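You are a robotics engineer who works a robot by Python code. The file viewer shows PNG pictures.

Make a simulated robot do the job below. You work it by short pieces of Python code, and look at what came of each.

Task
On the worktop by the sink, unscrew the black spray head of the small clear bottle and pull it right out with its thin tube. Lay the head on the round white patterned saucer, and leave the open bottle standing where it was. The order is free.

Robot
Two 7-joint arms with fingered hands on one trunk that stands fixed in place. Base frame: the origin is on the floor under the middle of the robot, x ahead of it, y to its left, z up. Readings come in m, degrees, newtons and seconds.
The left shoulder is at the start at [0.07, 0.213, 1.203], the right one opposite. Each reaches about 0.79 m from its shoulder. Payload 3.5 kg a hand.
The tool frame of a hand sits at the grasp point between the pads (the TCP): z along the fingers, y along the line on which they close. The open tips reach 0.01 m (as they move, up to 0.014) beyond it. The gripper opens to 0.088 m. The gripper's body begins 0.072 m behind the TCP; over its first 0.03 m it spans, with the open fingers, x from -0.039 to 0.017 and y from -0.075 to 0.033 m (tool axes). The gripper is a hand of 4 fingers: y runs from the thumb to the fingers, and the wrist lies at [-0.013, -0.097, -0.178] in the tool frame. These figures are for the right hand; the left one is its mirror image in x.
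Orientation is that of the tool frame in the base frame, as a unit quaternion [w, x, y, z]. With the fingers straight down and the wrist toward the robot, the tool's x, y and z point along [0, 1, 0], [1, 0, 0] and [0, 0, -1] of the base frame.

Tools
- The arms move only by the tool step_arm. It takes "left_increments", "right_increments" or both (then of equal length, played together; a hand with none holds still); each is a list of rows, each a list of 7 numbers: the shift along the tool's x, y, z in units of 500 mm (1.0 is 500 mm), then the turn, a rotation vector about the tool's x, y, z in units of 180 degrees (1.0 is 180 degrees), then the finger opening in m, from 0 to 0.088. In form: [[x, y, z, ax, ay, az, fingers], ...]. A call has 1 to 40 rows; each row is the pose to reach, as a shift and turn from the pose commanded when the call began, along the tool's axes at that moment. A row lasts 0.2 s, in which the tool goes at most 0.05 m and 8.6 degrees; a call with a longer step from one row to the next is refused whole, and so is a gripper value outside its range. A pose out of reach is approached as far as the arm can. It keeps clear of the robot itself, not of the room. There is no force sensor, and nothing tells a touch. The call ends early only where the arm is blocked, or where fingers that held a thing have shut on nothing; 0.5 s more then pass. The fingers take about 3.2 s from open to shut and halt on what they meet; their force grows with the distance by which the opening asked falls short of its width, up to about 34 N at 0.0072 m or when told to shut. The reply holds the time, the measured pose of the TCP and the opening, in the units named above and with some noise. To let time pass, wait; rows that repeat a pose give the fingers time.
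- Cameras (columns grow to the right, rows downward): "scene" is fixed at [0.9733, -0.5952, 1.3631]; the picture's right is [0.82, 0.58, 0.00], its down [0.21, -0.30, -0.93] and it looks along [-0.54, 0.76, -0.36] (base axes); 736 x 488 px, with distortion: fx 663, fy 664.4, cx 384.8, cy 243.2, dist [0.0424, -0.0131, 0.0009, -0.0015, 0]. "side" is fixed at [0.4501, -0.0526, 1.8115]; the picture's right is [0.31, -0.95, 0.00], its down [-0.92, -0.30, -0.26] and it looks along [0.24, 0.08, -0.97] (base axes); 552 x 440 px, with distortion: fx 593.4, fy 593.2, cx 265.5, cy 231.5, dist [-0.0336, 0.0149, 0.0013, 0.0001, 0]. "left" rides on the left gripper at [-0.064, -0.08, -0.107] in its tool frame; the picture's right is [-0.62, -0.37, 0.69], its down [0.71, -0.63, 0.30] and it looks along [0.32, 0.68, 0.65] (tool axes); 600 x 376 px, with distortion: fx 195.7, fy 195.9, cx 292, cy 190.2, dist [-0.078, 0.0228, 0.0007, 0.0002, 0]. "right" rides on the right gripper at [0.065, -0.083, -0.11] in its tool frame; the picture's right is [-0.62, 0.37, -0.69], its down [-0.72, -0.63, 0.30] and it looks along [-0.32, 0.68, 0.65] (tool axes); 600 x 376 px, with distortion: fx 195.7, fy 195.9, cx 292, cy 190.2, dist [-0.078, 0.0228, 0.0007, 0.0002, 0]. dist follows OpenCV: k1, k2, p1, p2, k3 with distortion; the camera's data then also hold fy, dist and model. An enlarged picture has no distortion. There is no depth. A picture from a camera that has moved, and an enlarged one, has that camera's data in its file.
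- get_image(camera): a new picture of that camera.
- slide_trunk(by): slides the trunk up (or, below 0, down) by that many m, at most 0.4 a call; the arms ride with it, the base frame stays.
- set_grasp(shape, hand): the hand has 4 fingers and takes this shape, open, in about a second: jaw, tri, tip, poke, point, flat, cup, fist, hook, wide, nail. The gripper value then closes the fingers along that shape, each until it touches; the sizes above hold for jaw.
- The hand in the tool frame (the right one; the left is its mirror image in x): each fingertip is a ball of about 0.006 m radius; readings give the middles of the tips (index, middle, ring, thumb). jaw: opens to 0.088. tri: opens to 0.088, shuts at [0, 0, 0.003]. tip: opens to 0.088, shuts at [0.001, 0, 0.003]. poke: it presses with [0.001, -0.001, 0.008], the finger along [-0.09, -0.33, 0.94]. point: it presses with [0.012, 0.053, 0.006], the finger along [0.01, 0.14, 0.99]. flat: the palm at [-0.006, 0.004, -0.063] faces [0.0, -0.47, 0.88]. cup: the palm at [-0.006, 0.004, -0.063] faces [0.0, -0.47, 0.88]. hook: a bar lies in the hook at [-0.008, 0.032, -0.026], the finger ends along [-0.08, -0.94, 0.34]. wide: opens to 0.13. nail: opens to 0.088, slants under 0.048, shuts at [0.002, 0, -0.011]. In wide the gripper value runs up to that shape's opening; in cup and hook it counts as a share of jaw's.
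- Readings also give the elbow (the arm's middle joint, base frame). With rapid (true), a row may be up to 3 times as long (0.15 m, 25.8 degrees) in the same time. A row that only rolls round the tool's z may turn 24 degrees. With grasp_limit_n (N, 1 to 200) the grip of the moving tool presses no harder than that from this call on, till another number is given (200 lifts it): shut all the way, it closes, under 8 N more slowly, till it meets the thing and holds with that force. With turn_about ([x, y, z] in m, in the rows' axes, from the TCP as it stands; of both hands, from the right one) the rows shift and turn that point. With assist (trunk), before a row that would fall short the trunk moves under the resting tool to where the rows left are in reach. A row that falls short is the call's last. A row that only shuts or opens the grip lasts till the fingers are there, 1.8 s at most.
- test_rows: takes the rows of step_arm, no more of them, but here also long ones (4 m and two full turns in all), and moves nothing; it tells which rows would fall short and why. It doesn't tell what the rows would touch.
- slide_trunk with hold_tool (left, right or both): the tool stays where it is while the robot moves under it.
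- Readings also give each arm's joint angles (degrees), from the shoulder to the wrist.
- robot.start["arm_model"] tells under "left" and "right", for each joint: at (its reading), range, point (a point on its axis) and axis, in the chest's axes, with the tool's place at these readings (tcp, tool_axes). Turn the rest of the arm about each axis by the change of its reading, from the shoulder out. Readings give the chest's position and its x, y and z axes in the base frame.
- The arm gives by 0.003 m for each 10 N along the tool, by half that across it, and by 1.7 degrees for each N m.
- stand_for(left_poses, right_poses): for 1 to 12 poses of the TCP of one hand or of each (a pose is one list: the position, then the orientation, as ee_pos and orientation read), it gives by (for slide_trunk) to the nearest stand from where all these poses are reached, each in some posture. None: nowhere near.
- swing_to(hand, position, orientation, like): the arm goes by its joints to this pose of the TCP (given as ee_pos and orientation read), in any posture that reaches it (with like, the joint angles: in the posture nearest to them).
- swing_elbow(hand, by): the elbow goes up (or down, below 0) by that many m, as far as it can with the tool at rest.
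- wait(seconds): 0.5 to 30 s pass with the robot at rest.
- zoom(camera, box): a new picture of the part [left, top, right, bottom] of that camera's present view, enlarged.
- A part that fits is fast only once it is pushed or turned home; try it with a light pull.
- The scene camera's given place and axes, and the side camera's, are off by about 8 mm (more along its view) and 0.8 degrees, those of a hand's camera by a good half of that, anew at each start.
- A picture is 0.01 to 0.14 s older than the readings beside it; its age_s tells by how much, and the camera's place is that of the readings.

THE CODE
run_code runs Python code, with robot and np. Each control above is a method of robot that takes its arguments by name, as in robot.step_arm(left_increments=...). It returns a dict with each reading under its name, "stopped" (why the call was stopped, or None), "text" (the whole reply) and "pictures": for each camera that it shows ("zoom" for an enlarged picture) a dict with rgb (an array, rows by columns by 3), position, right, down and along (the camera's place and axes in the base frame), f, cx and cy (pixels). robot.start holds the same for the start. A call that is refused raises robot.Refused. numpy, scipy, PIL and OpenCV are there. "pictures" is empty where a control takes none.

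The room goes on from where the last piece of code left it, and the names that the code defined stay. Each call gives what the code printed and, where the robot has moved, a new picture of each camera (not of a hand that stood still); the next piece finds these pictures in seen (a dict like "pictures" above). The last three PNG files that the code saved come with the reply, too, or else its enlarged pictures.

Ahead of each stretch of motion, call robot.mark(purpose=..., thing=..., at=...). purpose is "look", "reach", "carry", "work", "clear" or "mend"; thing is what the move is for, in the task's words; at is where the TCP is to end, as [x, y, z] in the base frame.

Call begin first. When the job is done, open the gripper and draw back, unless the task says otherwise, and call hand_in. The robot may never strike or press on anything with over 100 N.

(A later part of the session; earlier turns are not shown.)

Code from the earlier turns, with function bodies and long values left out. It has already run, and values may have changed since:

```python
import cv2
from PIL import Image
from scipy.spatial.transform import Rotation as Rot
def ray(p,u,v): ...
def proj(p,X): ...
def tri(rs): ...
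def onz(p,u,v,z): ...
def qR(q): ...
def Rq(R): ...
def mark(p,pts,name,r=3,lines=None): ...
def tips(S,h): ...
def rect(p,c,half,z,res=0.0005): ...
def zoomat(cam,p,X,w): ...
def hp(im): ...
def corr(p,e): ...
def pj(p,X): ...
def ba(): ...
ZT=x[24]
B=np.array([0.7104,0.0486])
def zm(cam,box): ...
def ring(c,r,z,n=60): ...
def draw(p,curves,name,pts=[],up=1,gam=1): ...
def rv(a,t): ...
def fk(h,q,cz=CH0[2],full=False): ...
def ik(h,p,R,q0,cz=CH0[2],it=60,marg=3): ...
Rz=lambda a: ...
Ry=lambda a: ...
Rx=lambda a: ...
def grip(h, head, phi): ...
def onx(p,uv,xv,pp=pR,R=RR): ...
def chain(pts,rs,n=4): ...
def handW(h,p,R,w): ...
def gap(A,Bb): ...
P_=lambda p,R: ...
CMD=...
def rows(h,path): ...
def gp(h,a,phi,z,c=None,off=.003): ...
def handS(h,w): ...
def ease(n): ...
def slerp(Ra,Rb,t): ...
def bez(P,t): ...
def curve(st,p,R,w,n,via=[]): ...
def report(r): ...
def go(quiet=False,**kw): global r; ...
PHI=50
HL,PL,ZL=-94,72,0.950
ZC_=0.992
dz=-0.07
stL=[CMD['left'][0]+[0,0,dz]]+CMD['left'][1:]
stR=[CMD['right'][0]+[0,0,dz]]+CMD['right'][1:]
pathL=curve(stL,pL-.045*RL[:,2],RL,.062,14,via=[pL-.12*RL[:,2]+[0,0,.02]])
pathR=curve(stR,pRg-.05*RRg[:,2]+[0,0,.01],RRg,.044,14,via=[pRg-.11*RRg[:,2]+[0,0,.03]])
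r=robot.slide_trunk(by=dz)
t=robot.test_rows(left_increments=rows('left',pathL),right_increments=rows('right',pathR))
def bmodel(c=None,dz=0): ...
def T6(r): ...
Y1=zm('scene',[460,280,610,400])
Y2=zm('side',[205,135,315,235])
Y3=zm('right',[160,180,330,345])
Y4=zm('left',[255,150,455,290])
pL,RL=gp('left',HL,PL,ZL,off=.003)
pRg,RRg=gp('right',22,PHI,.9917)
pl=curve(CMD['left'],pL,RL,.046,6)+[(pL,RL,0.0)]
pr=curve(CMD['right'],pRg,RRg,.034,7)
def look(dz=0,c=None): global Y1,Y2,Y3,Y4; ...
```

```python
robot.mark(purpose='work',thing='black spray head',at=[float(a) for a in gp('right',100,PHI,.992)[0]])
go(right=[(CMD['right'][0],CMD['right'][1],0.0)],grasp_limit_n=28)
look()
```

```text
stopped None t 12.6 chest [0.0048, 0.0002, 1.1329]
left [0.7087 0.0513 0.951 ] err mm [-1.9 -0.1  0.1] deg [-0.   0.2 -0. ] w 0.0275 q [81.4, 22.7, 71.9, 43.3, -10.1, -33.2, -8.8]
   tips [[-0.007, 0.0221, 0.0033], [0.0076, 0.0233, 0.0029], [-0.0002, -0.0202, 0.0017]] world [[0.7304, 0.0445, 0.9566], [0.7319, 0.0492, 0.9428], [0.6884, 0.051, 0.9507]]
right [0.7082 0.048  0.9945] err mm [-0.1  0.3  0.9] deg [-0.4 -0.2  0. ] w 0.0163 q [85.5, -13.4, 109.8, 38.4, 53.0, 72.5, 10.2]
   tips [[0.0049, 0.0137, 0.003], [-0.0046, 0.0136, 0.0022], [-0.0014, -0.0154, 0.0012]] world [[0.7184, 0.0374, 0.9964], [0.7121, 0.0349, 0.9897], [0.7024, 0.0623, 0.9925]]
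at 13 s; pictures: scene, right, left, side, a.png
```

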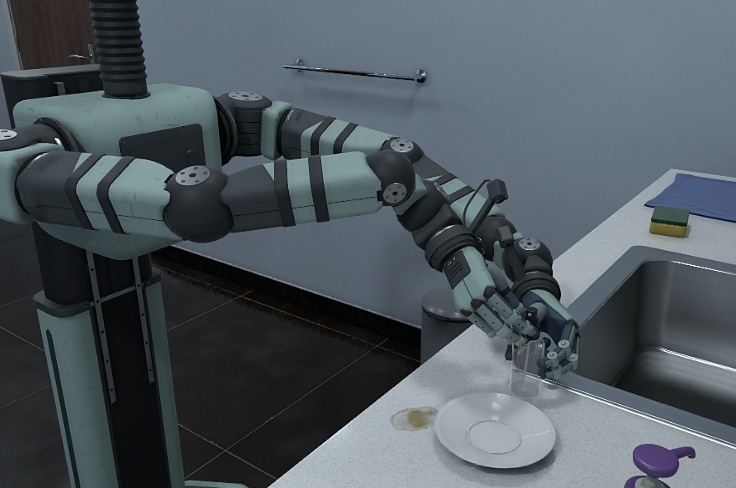

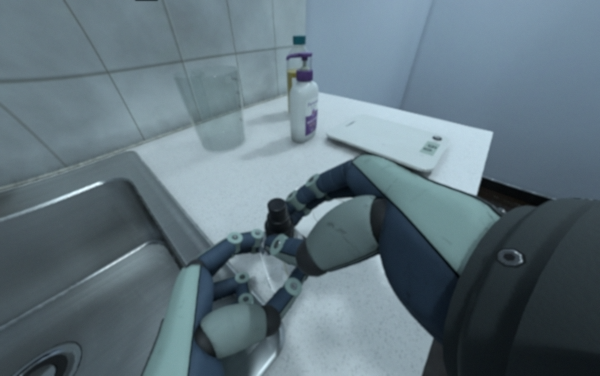

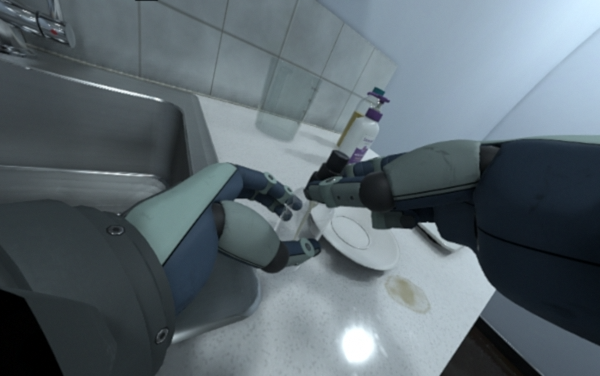

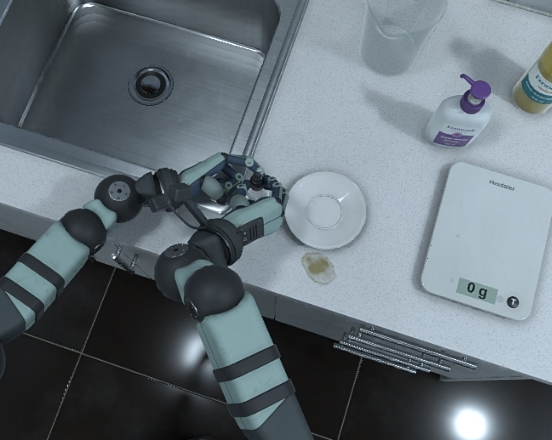

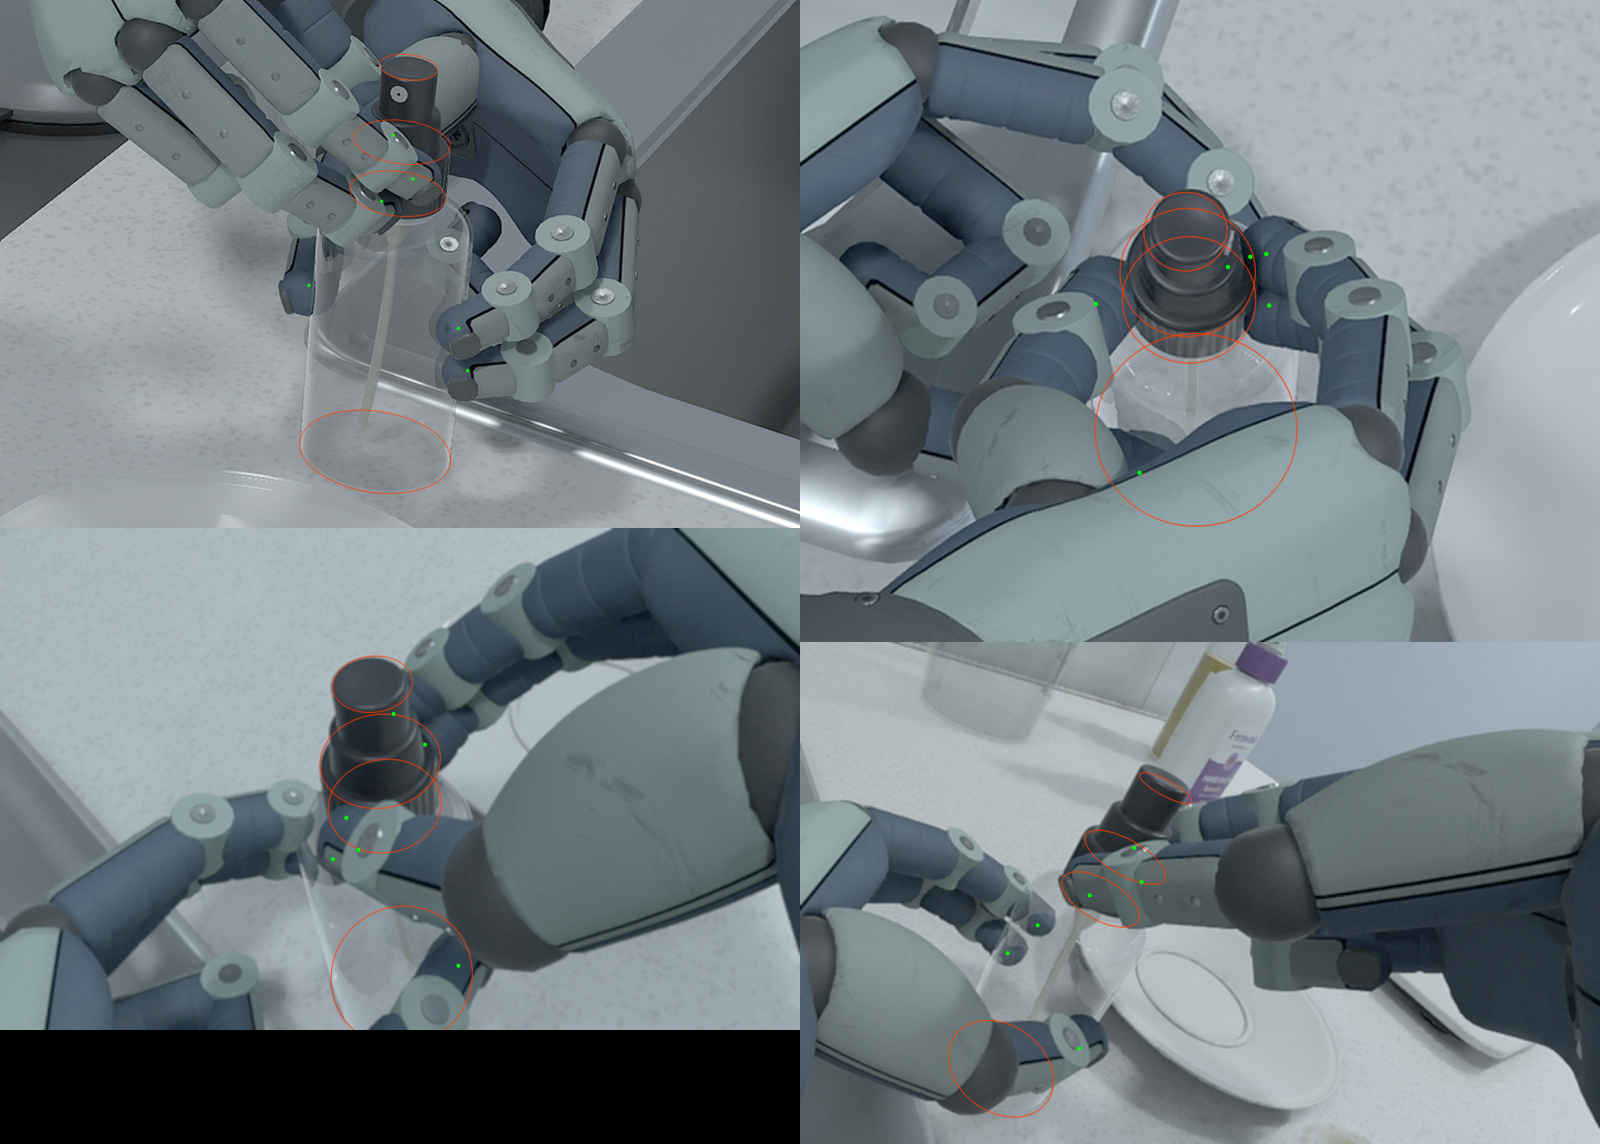

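```python
def arc(a0,a1,z0,z1,w,c0=None,c1=None,n=None):
    n=n or int(np.ceil(abs(a1-a0)*1.375/8.4)); c0=B if c0 is None else c0; c1=c0 if c1 is None else c1
    return [gp('right',a0+(a1-a0)*t,PHI,z0+(z1-z0)*t,c0+(c1-c0)*t)+(w,) for t in ease(n)]
pa=arc(22,100,.9917,.9921,0.0)
t=robot.test_rows(right_increments=rows('right',pa));print(t['text'])
if 'every row' in t['text']:
    go(right=pa);look()
```

```text
every row is in reach
right fingertips at the last pose, as now bent (base frame): [[0.722, 0.055, 0.996], [0.724, 0.048, 0.989], [0.714, -0.005, 1.01], [0.696, 0.045, 0.992]]
stopped None t 15.7 chest [0.0049, 0.0001, 1.1327]
left [0.7092 0.0511 0.9508] err mm [-1.4 -0.3 -0.1] deg [-0.   0.3  0.1] w 0.0262 q [81.4, 22.6, 71.9, 43.1, -9.9, -33.3, -8.6]
   tips [[-0.0087, 0.0216, 0.0032], [0.0075, 0.0218, 0.0036], [-0.0018, -0.0194, 0.0024]] world [[0.7304, 0.0439, 0.958], [0.7308, 0.0485, 0.9425], [0.6897, 0.0496, 0.9519]]
right [0.7122 0.0459 0.9968] err mm [ 1.4 -0.4  2.8] deg [ 0.1 -0.6  0.2] w 0.0123 q [91.4, 2.4, 88.5, 25.4, 34.4, -28.4, -43.3]
   tips [[0.0093, 0.0113, 0.0029], [-0.0052, 0.0137, 0.0026], [0.0013, -0.0147, 0.0019]] world [[0.7218, 0.056, 1.0022], [0.726, 0.047, 0.9913], [0.6973, 0.0456, 0.9964]]
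at 16 s; pictures: scene, right, side, a.png
```

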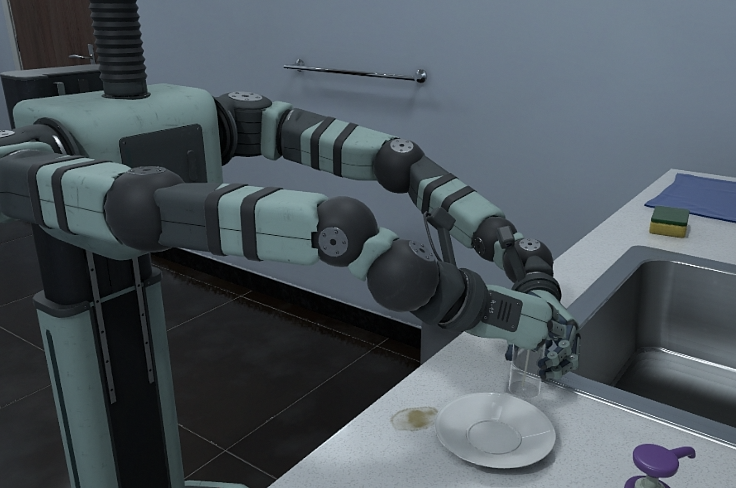

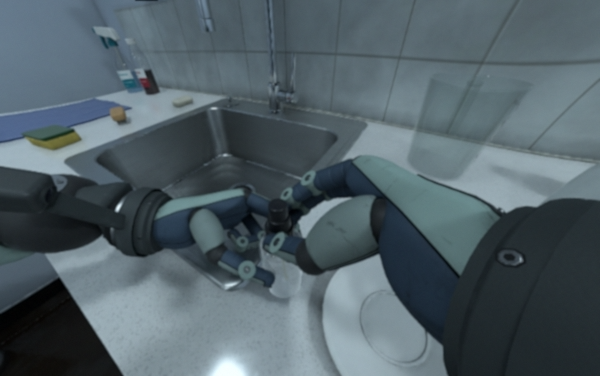

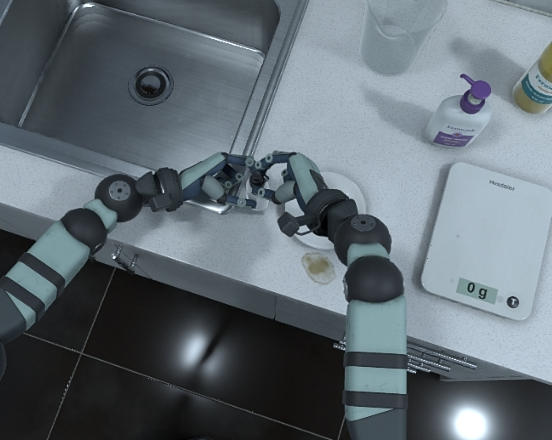

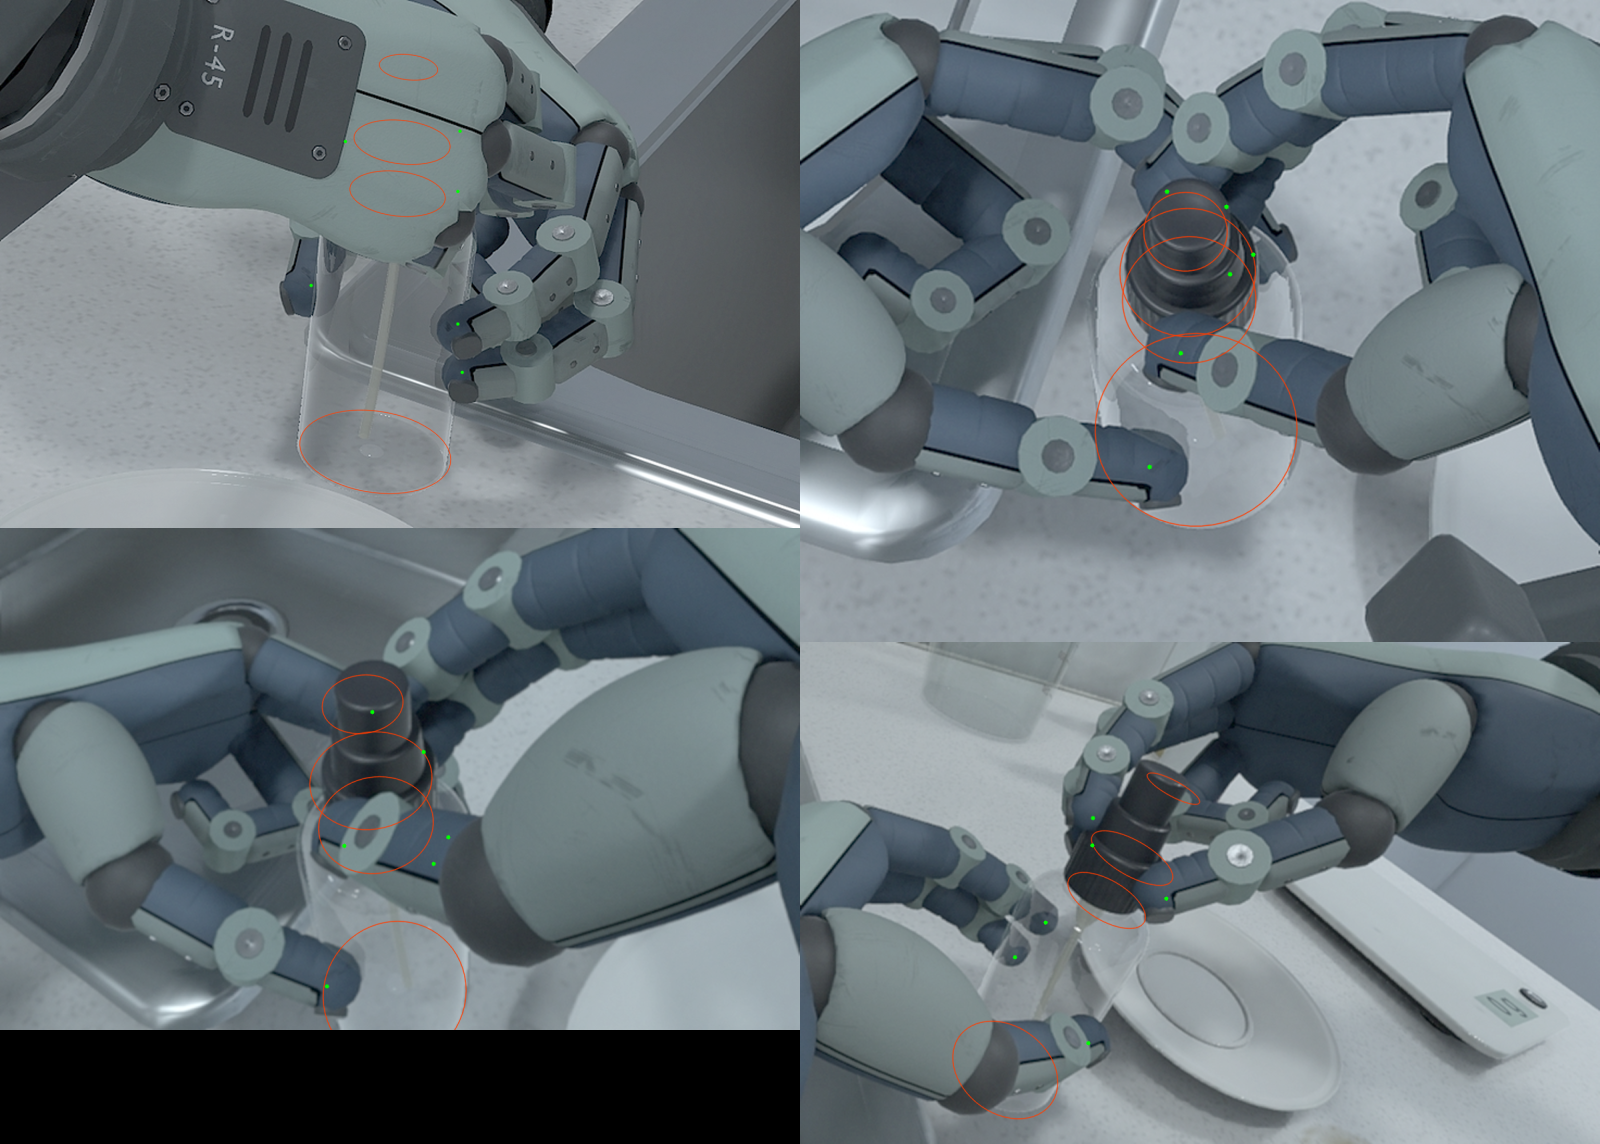

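```python
robot.mark(purpose='work',thing='black spray head',at=[float(a) for a in gp('right',22,PHI,.991)[0]])
pa=[(CMD['right'][0],CMD['right'][1],.033)]+arc(100,22,.9921,.9908,.033)
go(right=pa);look()
Y5=zm('scene',[470,295,590,375]);draw(Y5,bmodel(),'b.png',up=2,gam=.6)
```

```text
stopped None t 20.8 chest [0.0054, 0.0002, 1.1332]
left [0.7103 0.0512 0.9504] err mm [-0.3 -0.2 -0.5] deg [-0.   0.2 -0. ] w 0.0255 q [81.3, 22.6, 71.9, 43.0, -10.1, -33.3, -8.8]
   tips [[-0.0087, 0.0216, 0.0032], [0.0056, 0.0217, 0.0037], [-0.0021, -0.0204, 0.0022]] world [[0.7315, 0.044, 0.9576], [0.7318, 0.0479, 0.9439], [0.6898, 0.0499, 0.9518]]
right [0.7081 0.0478 0.9933] err mm [-0.2  0.1  0.6] deg [-0.   0.1  0.1] w 0.0344 q [84.0, -12.5, 111.9, 40.3, 50.8, 74.5, 7.2]
   tips [[0.0067, 0.0223, 0.0038], [-0.0061, 0.0224, 0.0027], [0.0, -0.0233, 0.0027]] world [[0.7232, 0.0299, 0.996], [0.7148, 0.0263, 0.9869], [0.7012, 0.0702, 0.9916]]
at 21 s; pictures: scene, right, side, a.png, b.png
```

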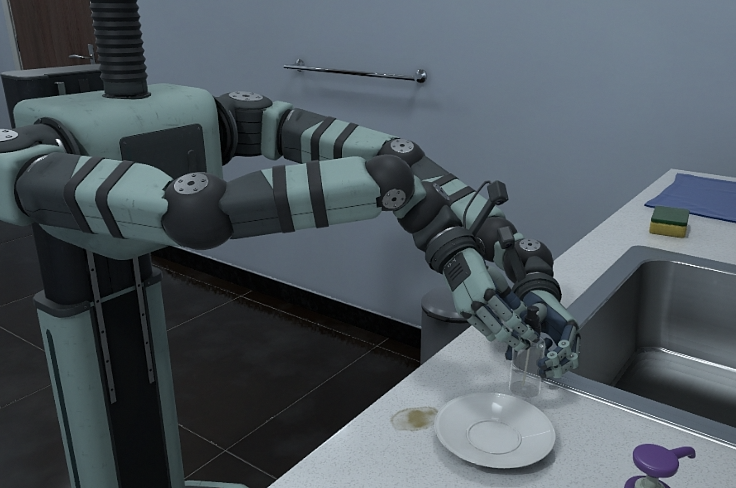

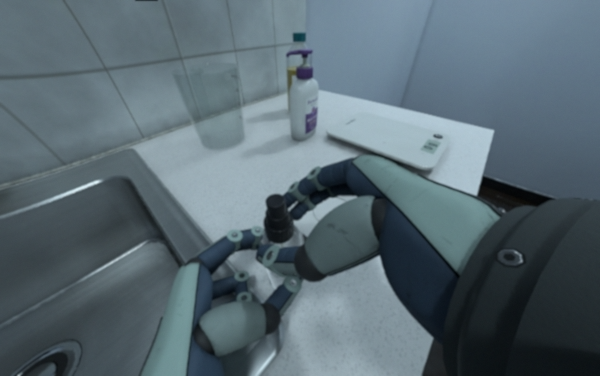

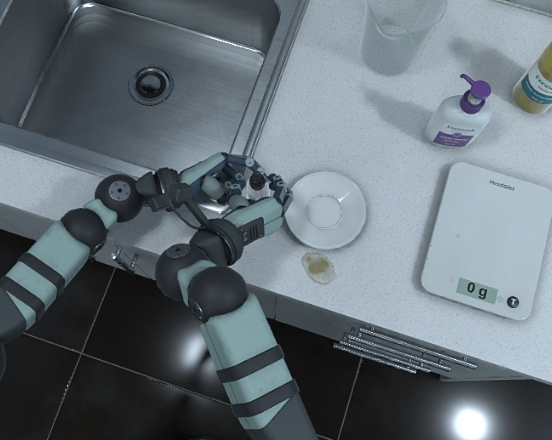

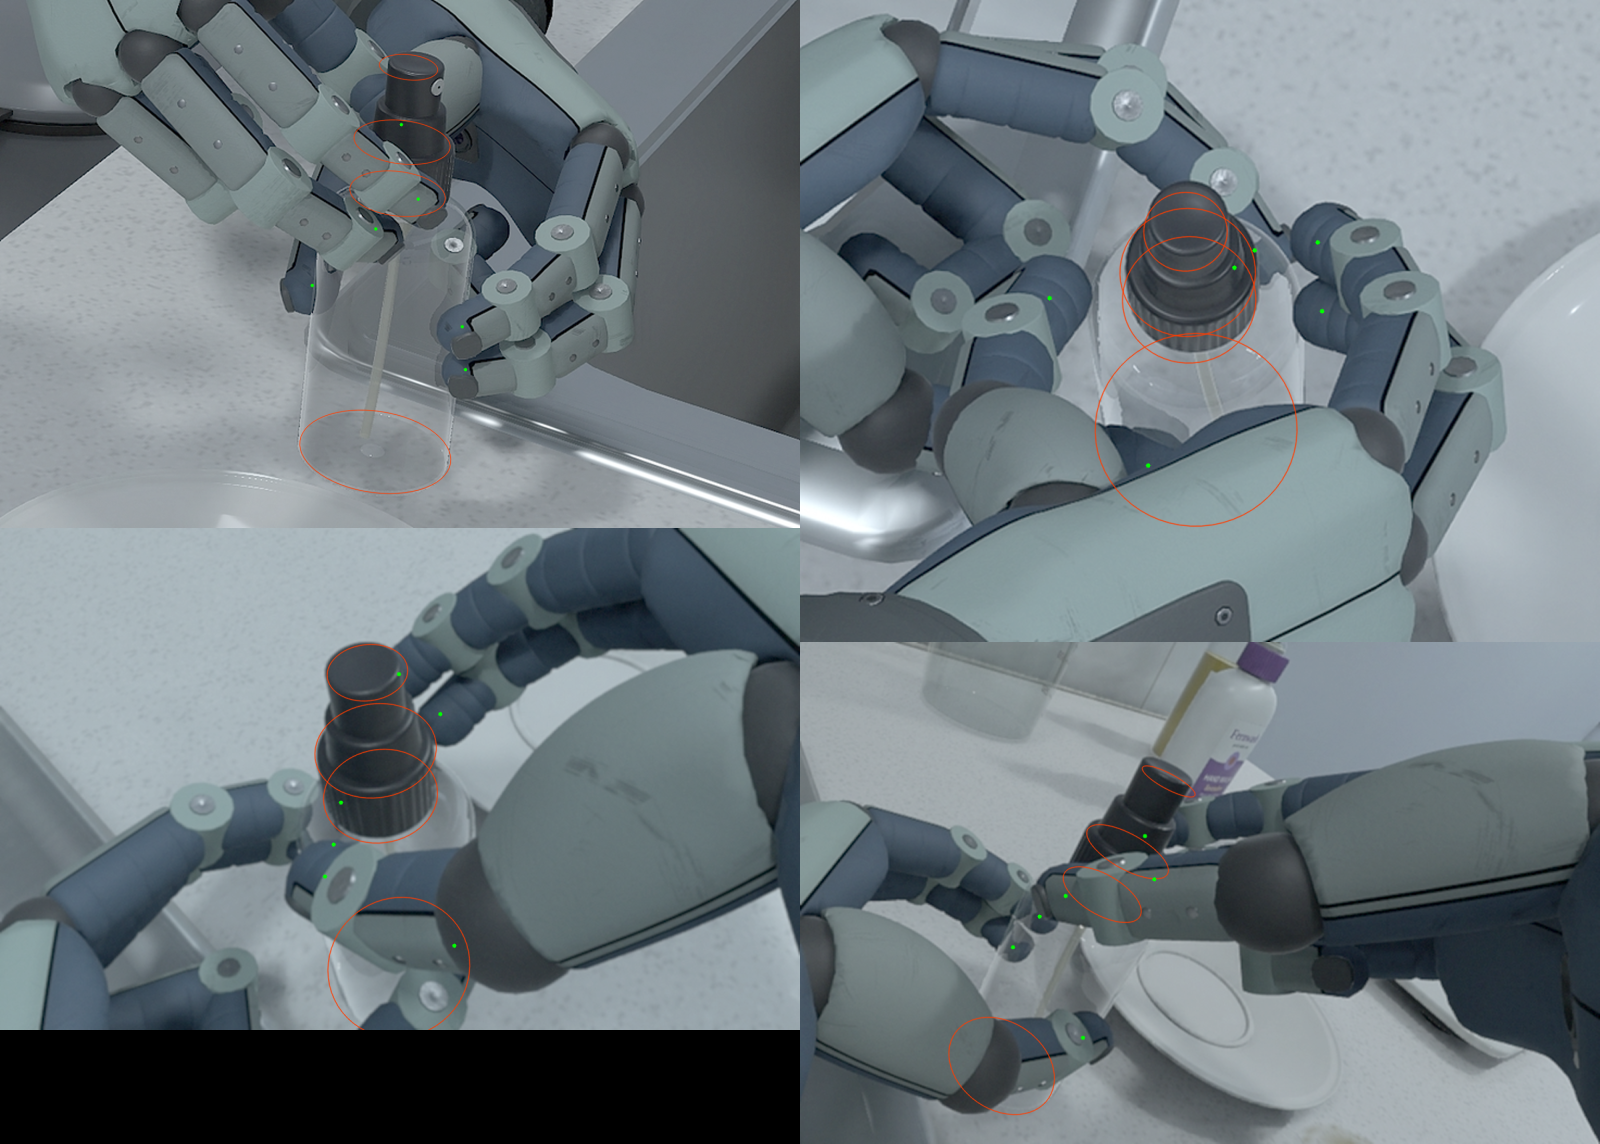

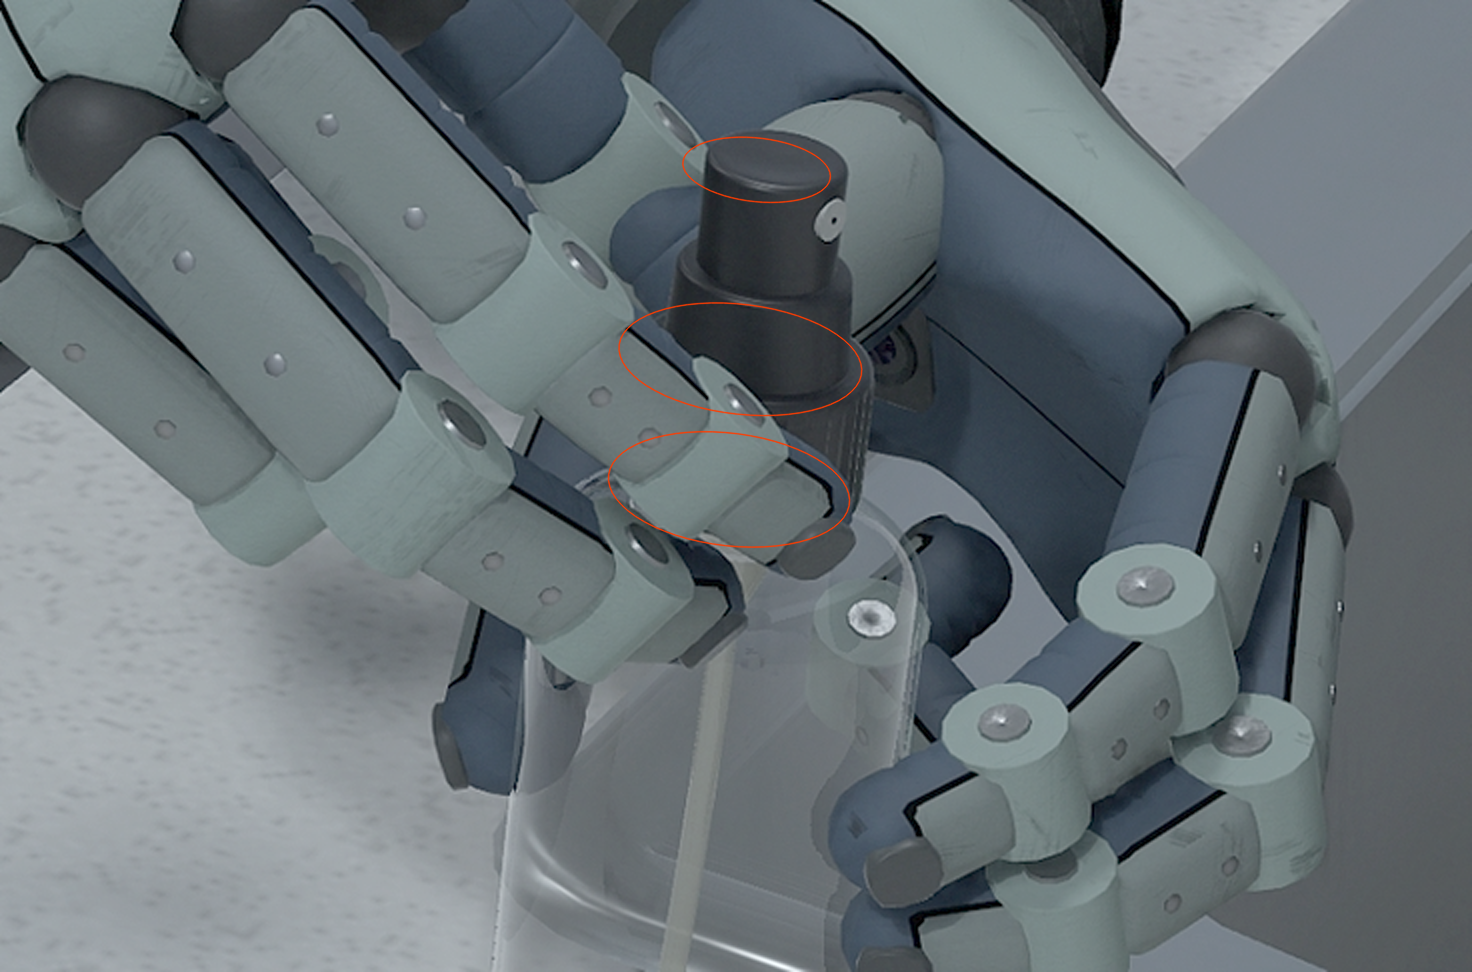

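```python
NECK=[]
def neck():
    Y=robot.zoom(camera='left',box=[280,140,400,240])['pictures']['zoom']
    im=(255*(Y['rgb']/255.)**.55).astype('u1')[:,90:450];NECK.append(cv2.resize(im,None,fx=1.5,fy=1.5,interpolation=cv2.INTER_CUBIC))
    Image.fromarray(np.hstack(NECK[-3:])).save('b.png')
def stroke(z0,dz,F=20,c0=None,c1=None):
    robot.mark(purpose='work',thing='black spray head',at=[float(a) for a in gp('right',100,PHI,z0+dz)[0]])
    go(right=[(CMD['right'][0],CMD['right'][1],0.0)]+arc(22,100,z0,z0+dz,0.0,c0,c1),grasp_limit_n=F)
def rewind(z0,z1,c0=None,c1=None):
    robot.mark(purpose='work',thing='black spray head',at=[float(a) for a in gp('right',22,PHI,z1)[0]])
    go(right=[(CMD['right'][0],CMD['right'][1],.033)]+arc(100,22,z0,z1,.033,c0,c1))
Bend=B+[-.001,0]
stroke(.9908,0.0,20,B,Bend);look();neck()
```

```text
stopped None t 25.1 chest [0.0055, 0.0, 1.1334]
left [0.7104 0.0526 0.9504] err mm [-0.2  1.2 -0.5] deg [-0.1  0.2  0.1] w 0.0258 q [81.3, 22.7, 71.9, 43.2, -10.1, -33.3, -8.7]
   tips [[-0.0087, 0.0216, 0.0032], [0.0067, 0.0219, 0.0027], [-0.0016, -0.0202, 0.003]] world [[0.7316, 0.0454, 0.9576], [0.7322, 0.0506, 0.9431], [0.69, 0.0506, 0.9511]]
right [0.7126 0.047  0.9934] err mm [2.8 0.7 0.7] deg [-0.1 -0.5  0.2] w 0.0167 q [91.2, 2.9, 88.1, 26.7, 34.0, -28.0, -42.8]
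   tips [[0.0094, 0.0139, 0.0031], [-0.0063, 0.0131, 0.0025], [-0.0009, -0.0142, 0.0025]] world [[0.7248, 0.0577, 0.9987], [0.7259, 0.0472, 0.9871], [0.6984, 0.0458, 0.991]]
at 25 s; pictures: scene, right, side, a.png, b.png
```

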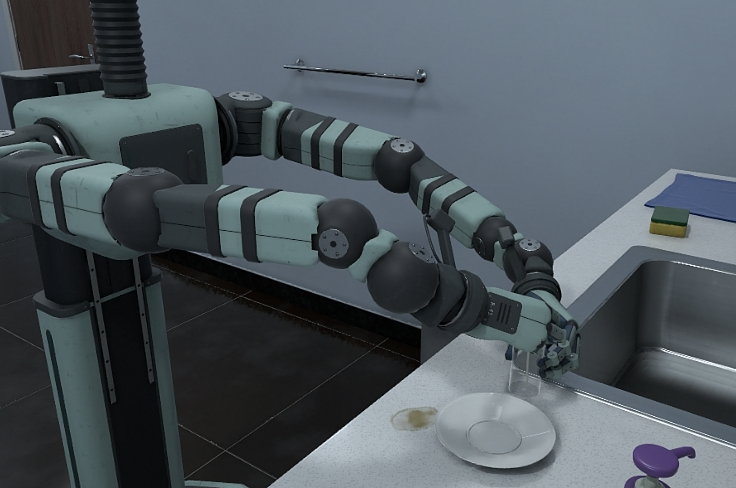

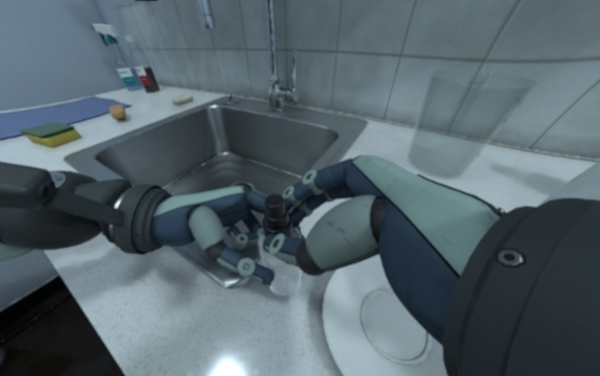

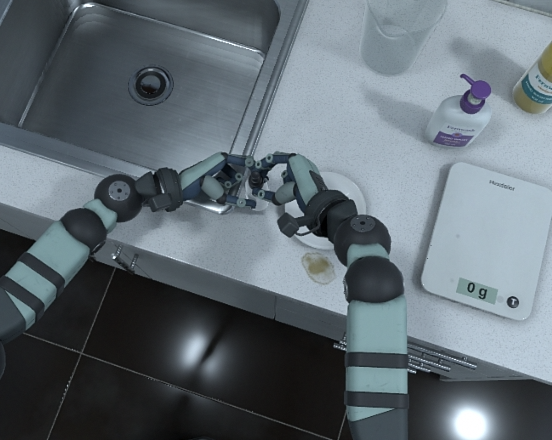

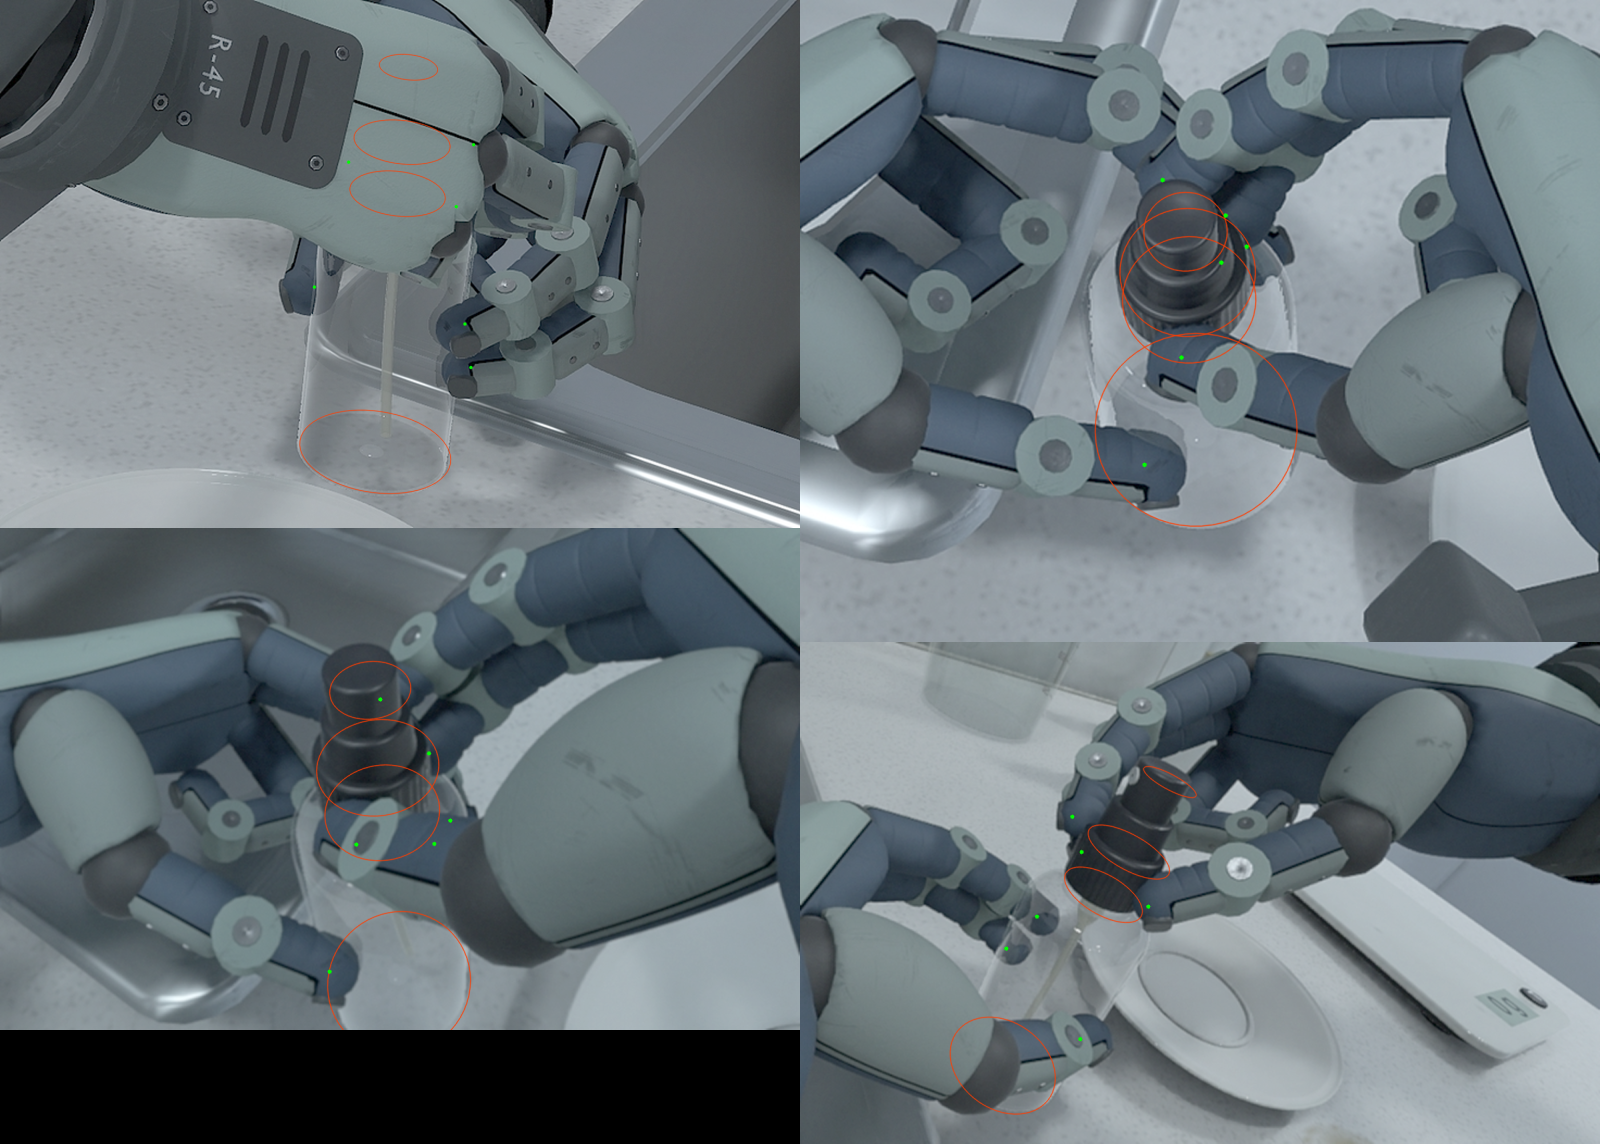

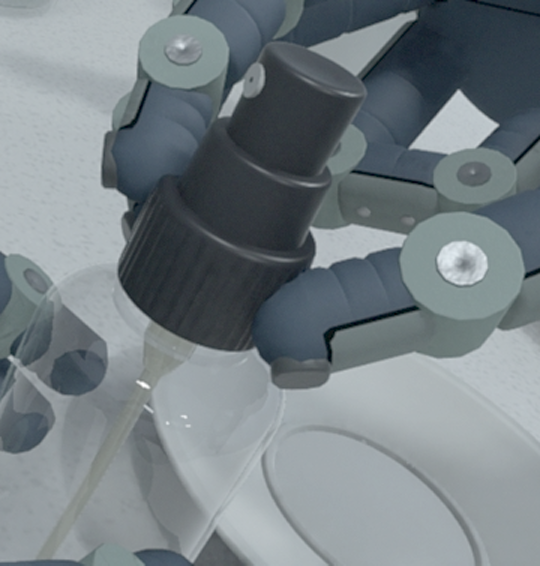

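```python
rewind(.9908,.9921,Bend,B+[.0005,0])
Y5=zm('scene',[470,295,590,375]);draw(Y5,bmodel(),'c.png',up=1,gam=.6)
if not r['stopped']:
    Bend=B+[-.0015,-.0005]
    stroke(.9921,0.0012,20,B+[.0005,0],Bend);look();neck()
```

```text
stopped None t 29.3 chest [0.005, 0.0022, 1.1318]
left [0.7103 0.0525 0.9504] err mm [-0.3  1.1 -0.5] deg [-0.1  0.1  0. ] w 0.0259 q [81.5, 22.7, 71.8, 43.3, -10.0, -33.2, -8.7]
   tips [[-0.0087, 0.0216, 0.0032], [0.0067, 0.0219, 0.0027], [-0.0016, -0.0202, 0.003]] world [[0.7315, 0.0453, 0.9577], [0.7321, 0.0505, 0.9432], [0.6899, 0.0506, 0.951]]
right [0.7089 0.0487 0.9939] err mm [ 0.1  1.  -0.1] deg [0.  0.1 0. ] w 0.0339 q [83.5, -12.3, 113.1, 41.0, 49.6, 75.6, 5.2]
   tips [[0.0083, 0.0224, 0.0034], [-0.007, 0.0224, 0.0033], [0.0001, -0.0242, 0.0017]] world [[0.7247, 0.0309, 0.998], [0.7155, 0.0272, 0.9864], [0.7011, 0.0716, 0.9929]]
stopped None t 33.4 chest [0.0047, 0.0014, 1.1356]
left [0.71   0.0527 0.9507] err mm [-0.6  1.3 -0.2] deg [-0.   0.   0.1] w 0.0252 q [81.1, 22.6, 71.9, 43.0, -10.3, -33.3, -8.9]
   tips [[-0.008, 0.0211, 0.003], [0.0076, 0.0221, 0.003], [-0.0005, -0.0197, 0.0033]] world [[0.7307, 0.0459, 0.9574], [0.732, 0.0507, 0.9425], [0.6901, 0.0508, 0.9502]]
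right [0.7118 0.0459 0.9959] err mm [2.5 0.1 0.7] deg [-0.2 -0.5  0.2] w 0.0122 q [90.8, 1.4, 92.3, 23.1, 37.7, -27.3, -47.9]
   tips [[0.0102, 0.0103, 0.0038], [-0.0077, 0.0127, 0.0033], [-0.0016, -0.0155, 0.0017]] world [[0.7202, 0.0571, 1.0013], [0.7248, 0.0457, 0.988], [0.6965, 0.0434, 0.9935]]
at 33 s; pictures: scene, right, side, c.png, a.png, b.png
```

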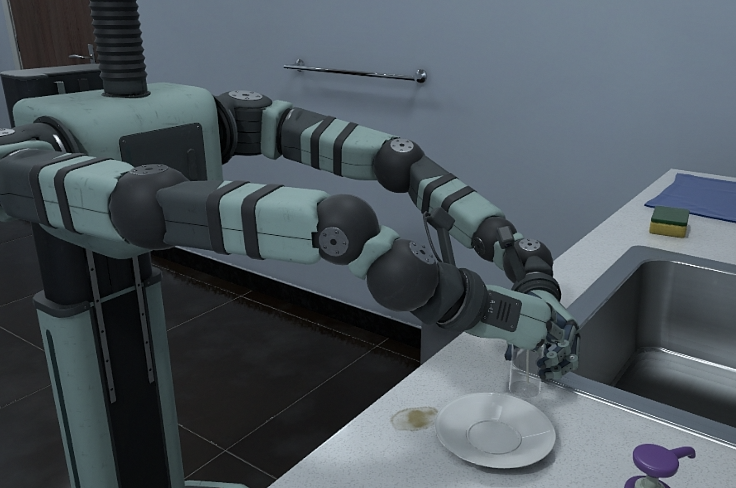

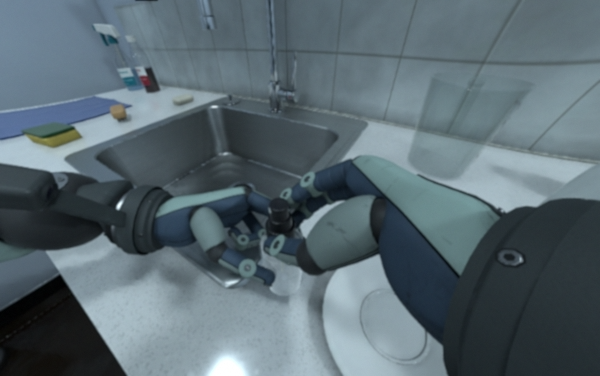

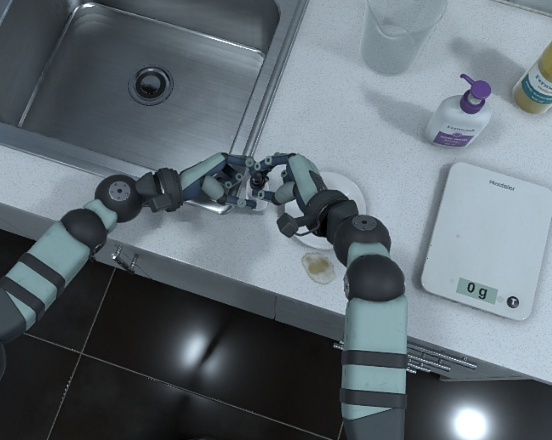

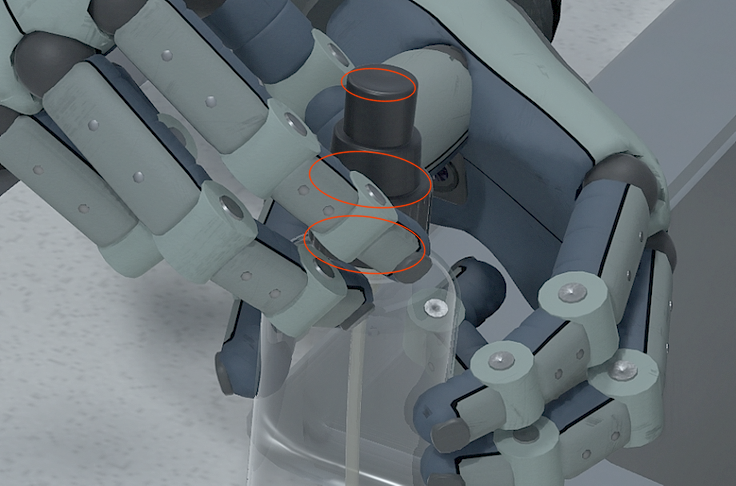

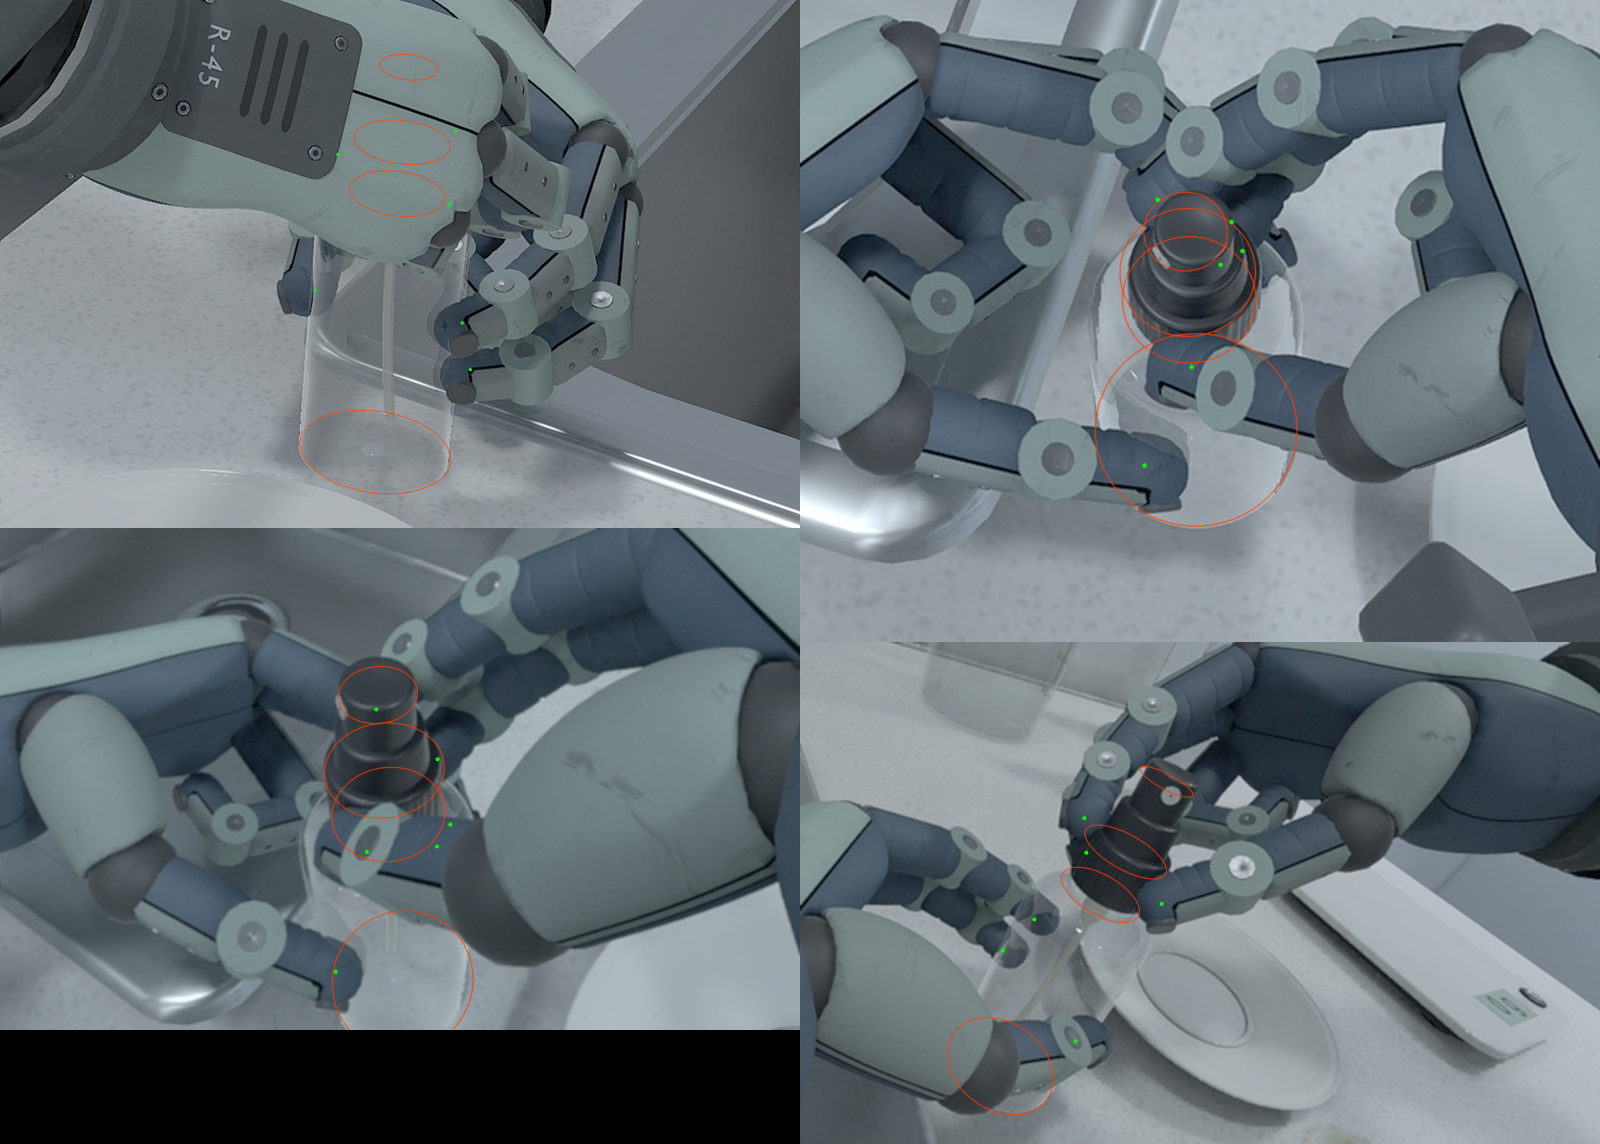

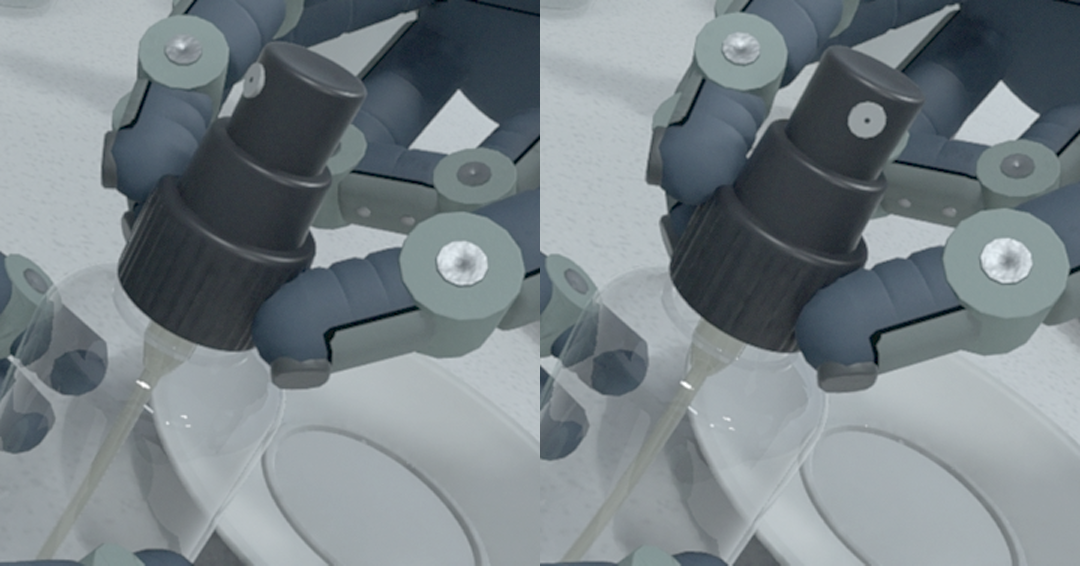

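```python
rewind(.9933,.9922,Bend,B)
Y5=zm('scene',[470,295,590,375]);draw(Y5,bmodel(),'c.png',up=1,gam=.6)
if not r['stopped']:
    Bend=B+[-.0012,-.0002]
    stroke(.9922,0.0015,18,B,Bend);look(.0026);neck()
```

```text
stopped None t 37.8 chest [0.0044, 0.0015, 1.1355]
left [0.7101 0.0526 0.9512] err mm [-0.5  1.2  0.3] deg [-0.1  0.1 -0.1] w 0.0261 q [81.1, 22.4, 72.0, 42.7, -10.3, -33.5, -8.8]
   tips [[-0.0062, 0.0227, 0.0032], [0.0076, 0.0221, 0.003], [0.0, -0.0198, 0.0021]] world [[0.7324, 0.0461, 0.9561], [0.7321, 0.0505, 0.943], [0.6902, 0.052, 0.9506]]
right [0.7076 0.0493 0.9938] err mm [-0.7  1.6 -0.3] deg [ 0.1  0.  -0.1] w 0.0335 q [82.2, -11.7, 113.9, 42.6, 47.4, 77.1, 3.1]
   tips [[0.0071, 0.0217, 0.0044], [-0.0078, 0.0229, 0.0027], [0.0001, -0.0244, 0.0019]] world [[0.7231, 0.0321, 0.9964], [0.7134, 0.027, 0.9861], [0.6999, 0.0725, 0.9927]]
stopped None t 41.9 chest [0.0045, 0.0018, 1.1331]
left [0.7102 0.0525 0.9507] err mm [-0.4  1.1 -0.2] deg [0.1 0.2 0.1] w 0.026 q [81.5, 22.8, 71.8, 43.5, -10.0, -33.1, -8.7]
   tips [[-0.0066, 0.0208, 0.0027], [0.0076, 0.0221, 0.003], [-0.0014, -0.0212, 0.0022]] world [[0.7307, 0.0465, 0.9561], [0.7322, 0.0505, 0.9425], [0.6889, 0.0514, 0.9514]]
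right [0.7105 0.0469 0.9973] err mm [0.9 0.8 1.7] deg [-0.  -0.2 -0.2] w 0.0137 q [90.8, 1.0, 94.4, 22.0, 39.5, -26.5, -49.6]
   tips [[0.0065, 0.0122, 0.0039], [-0.0078, 0.0128, 0.002], [0.0001, -0.0158, 0.0018]] world [[0.7213, 0.056, 0.9998], [0.7237, 0.0457, 0.9901], [0.6947, 0.0456, 0.9962]]
at 42 s; pictures: scene, side, c.png, a.png, b.png
```

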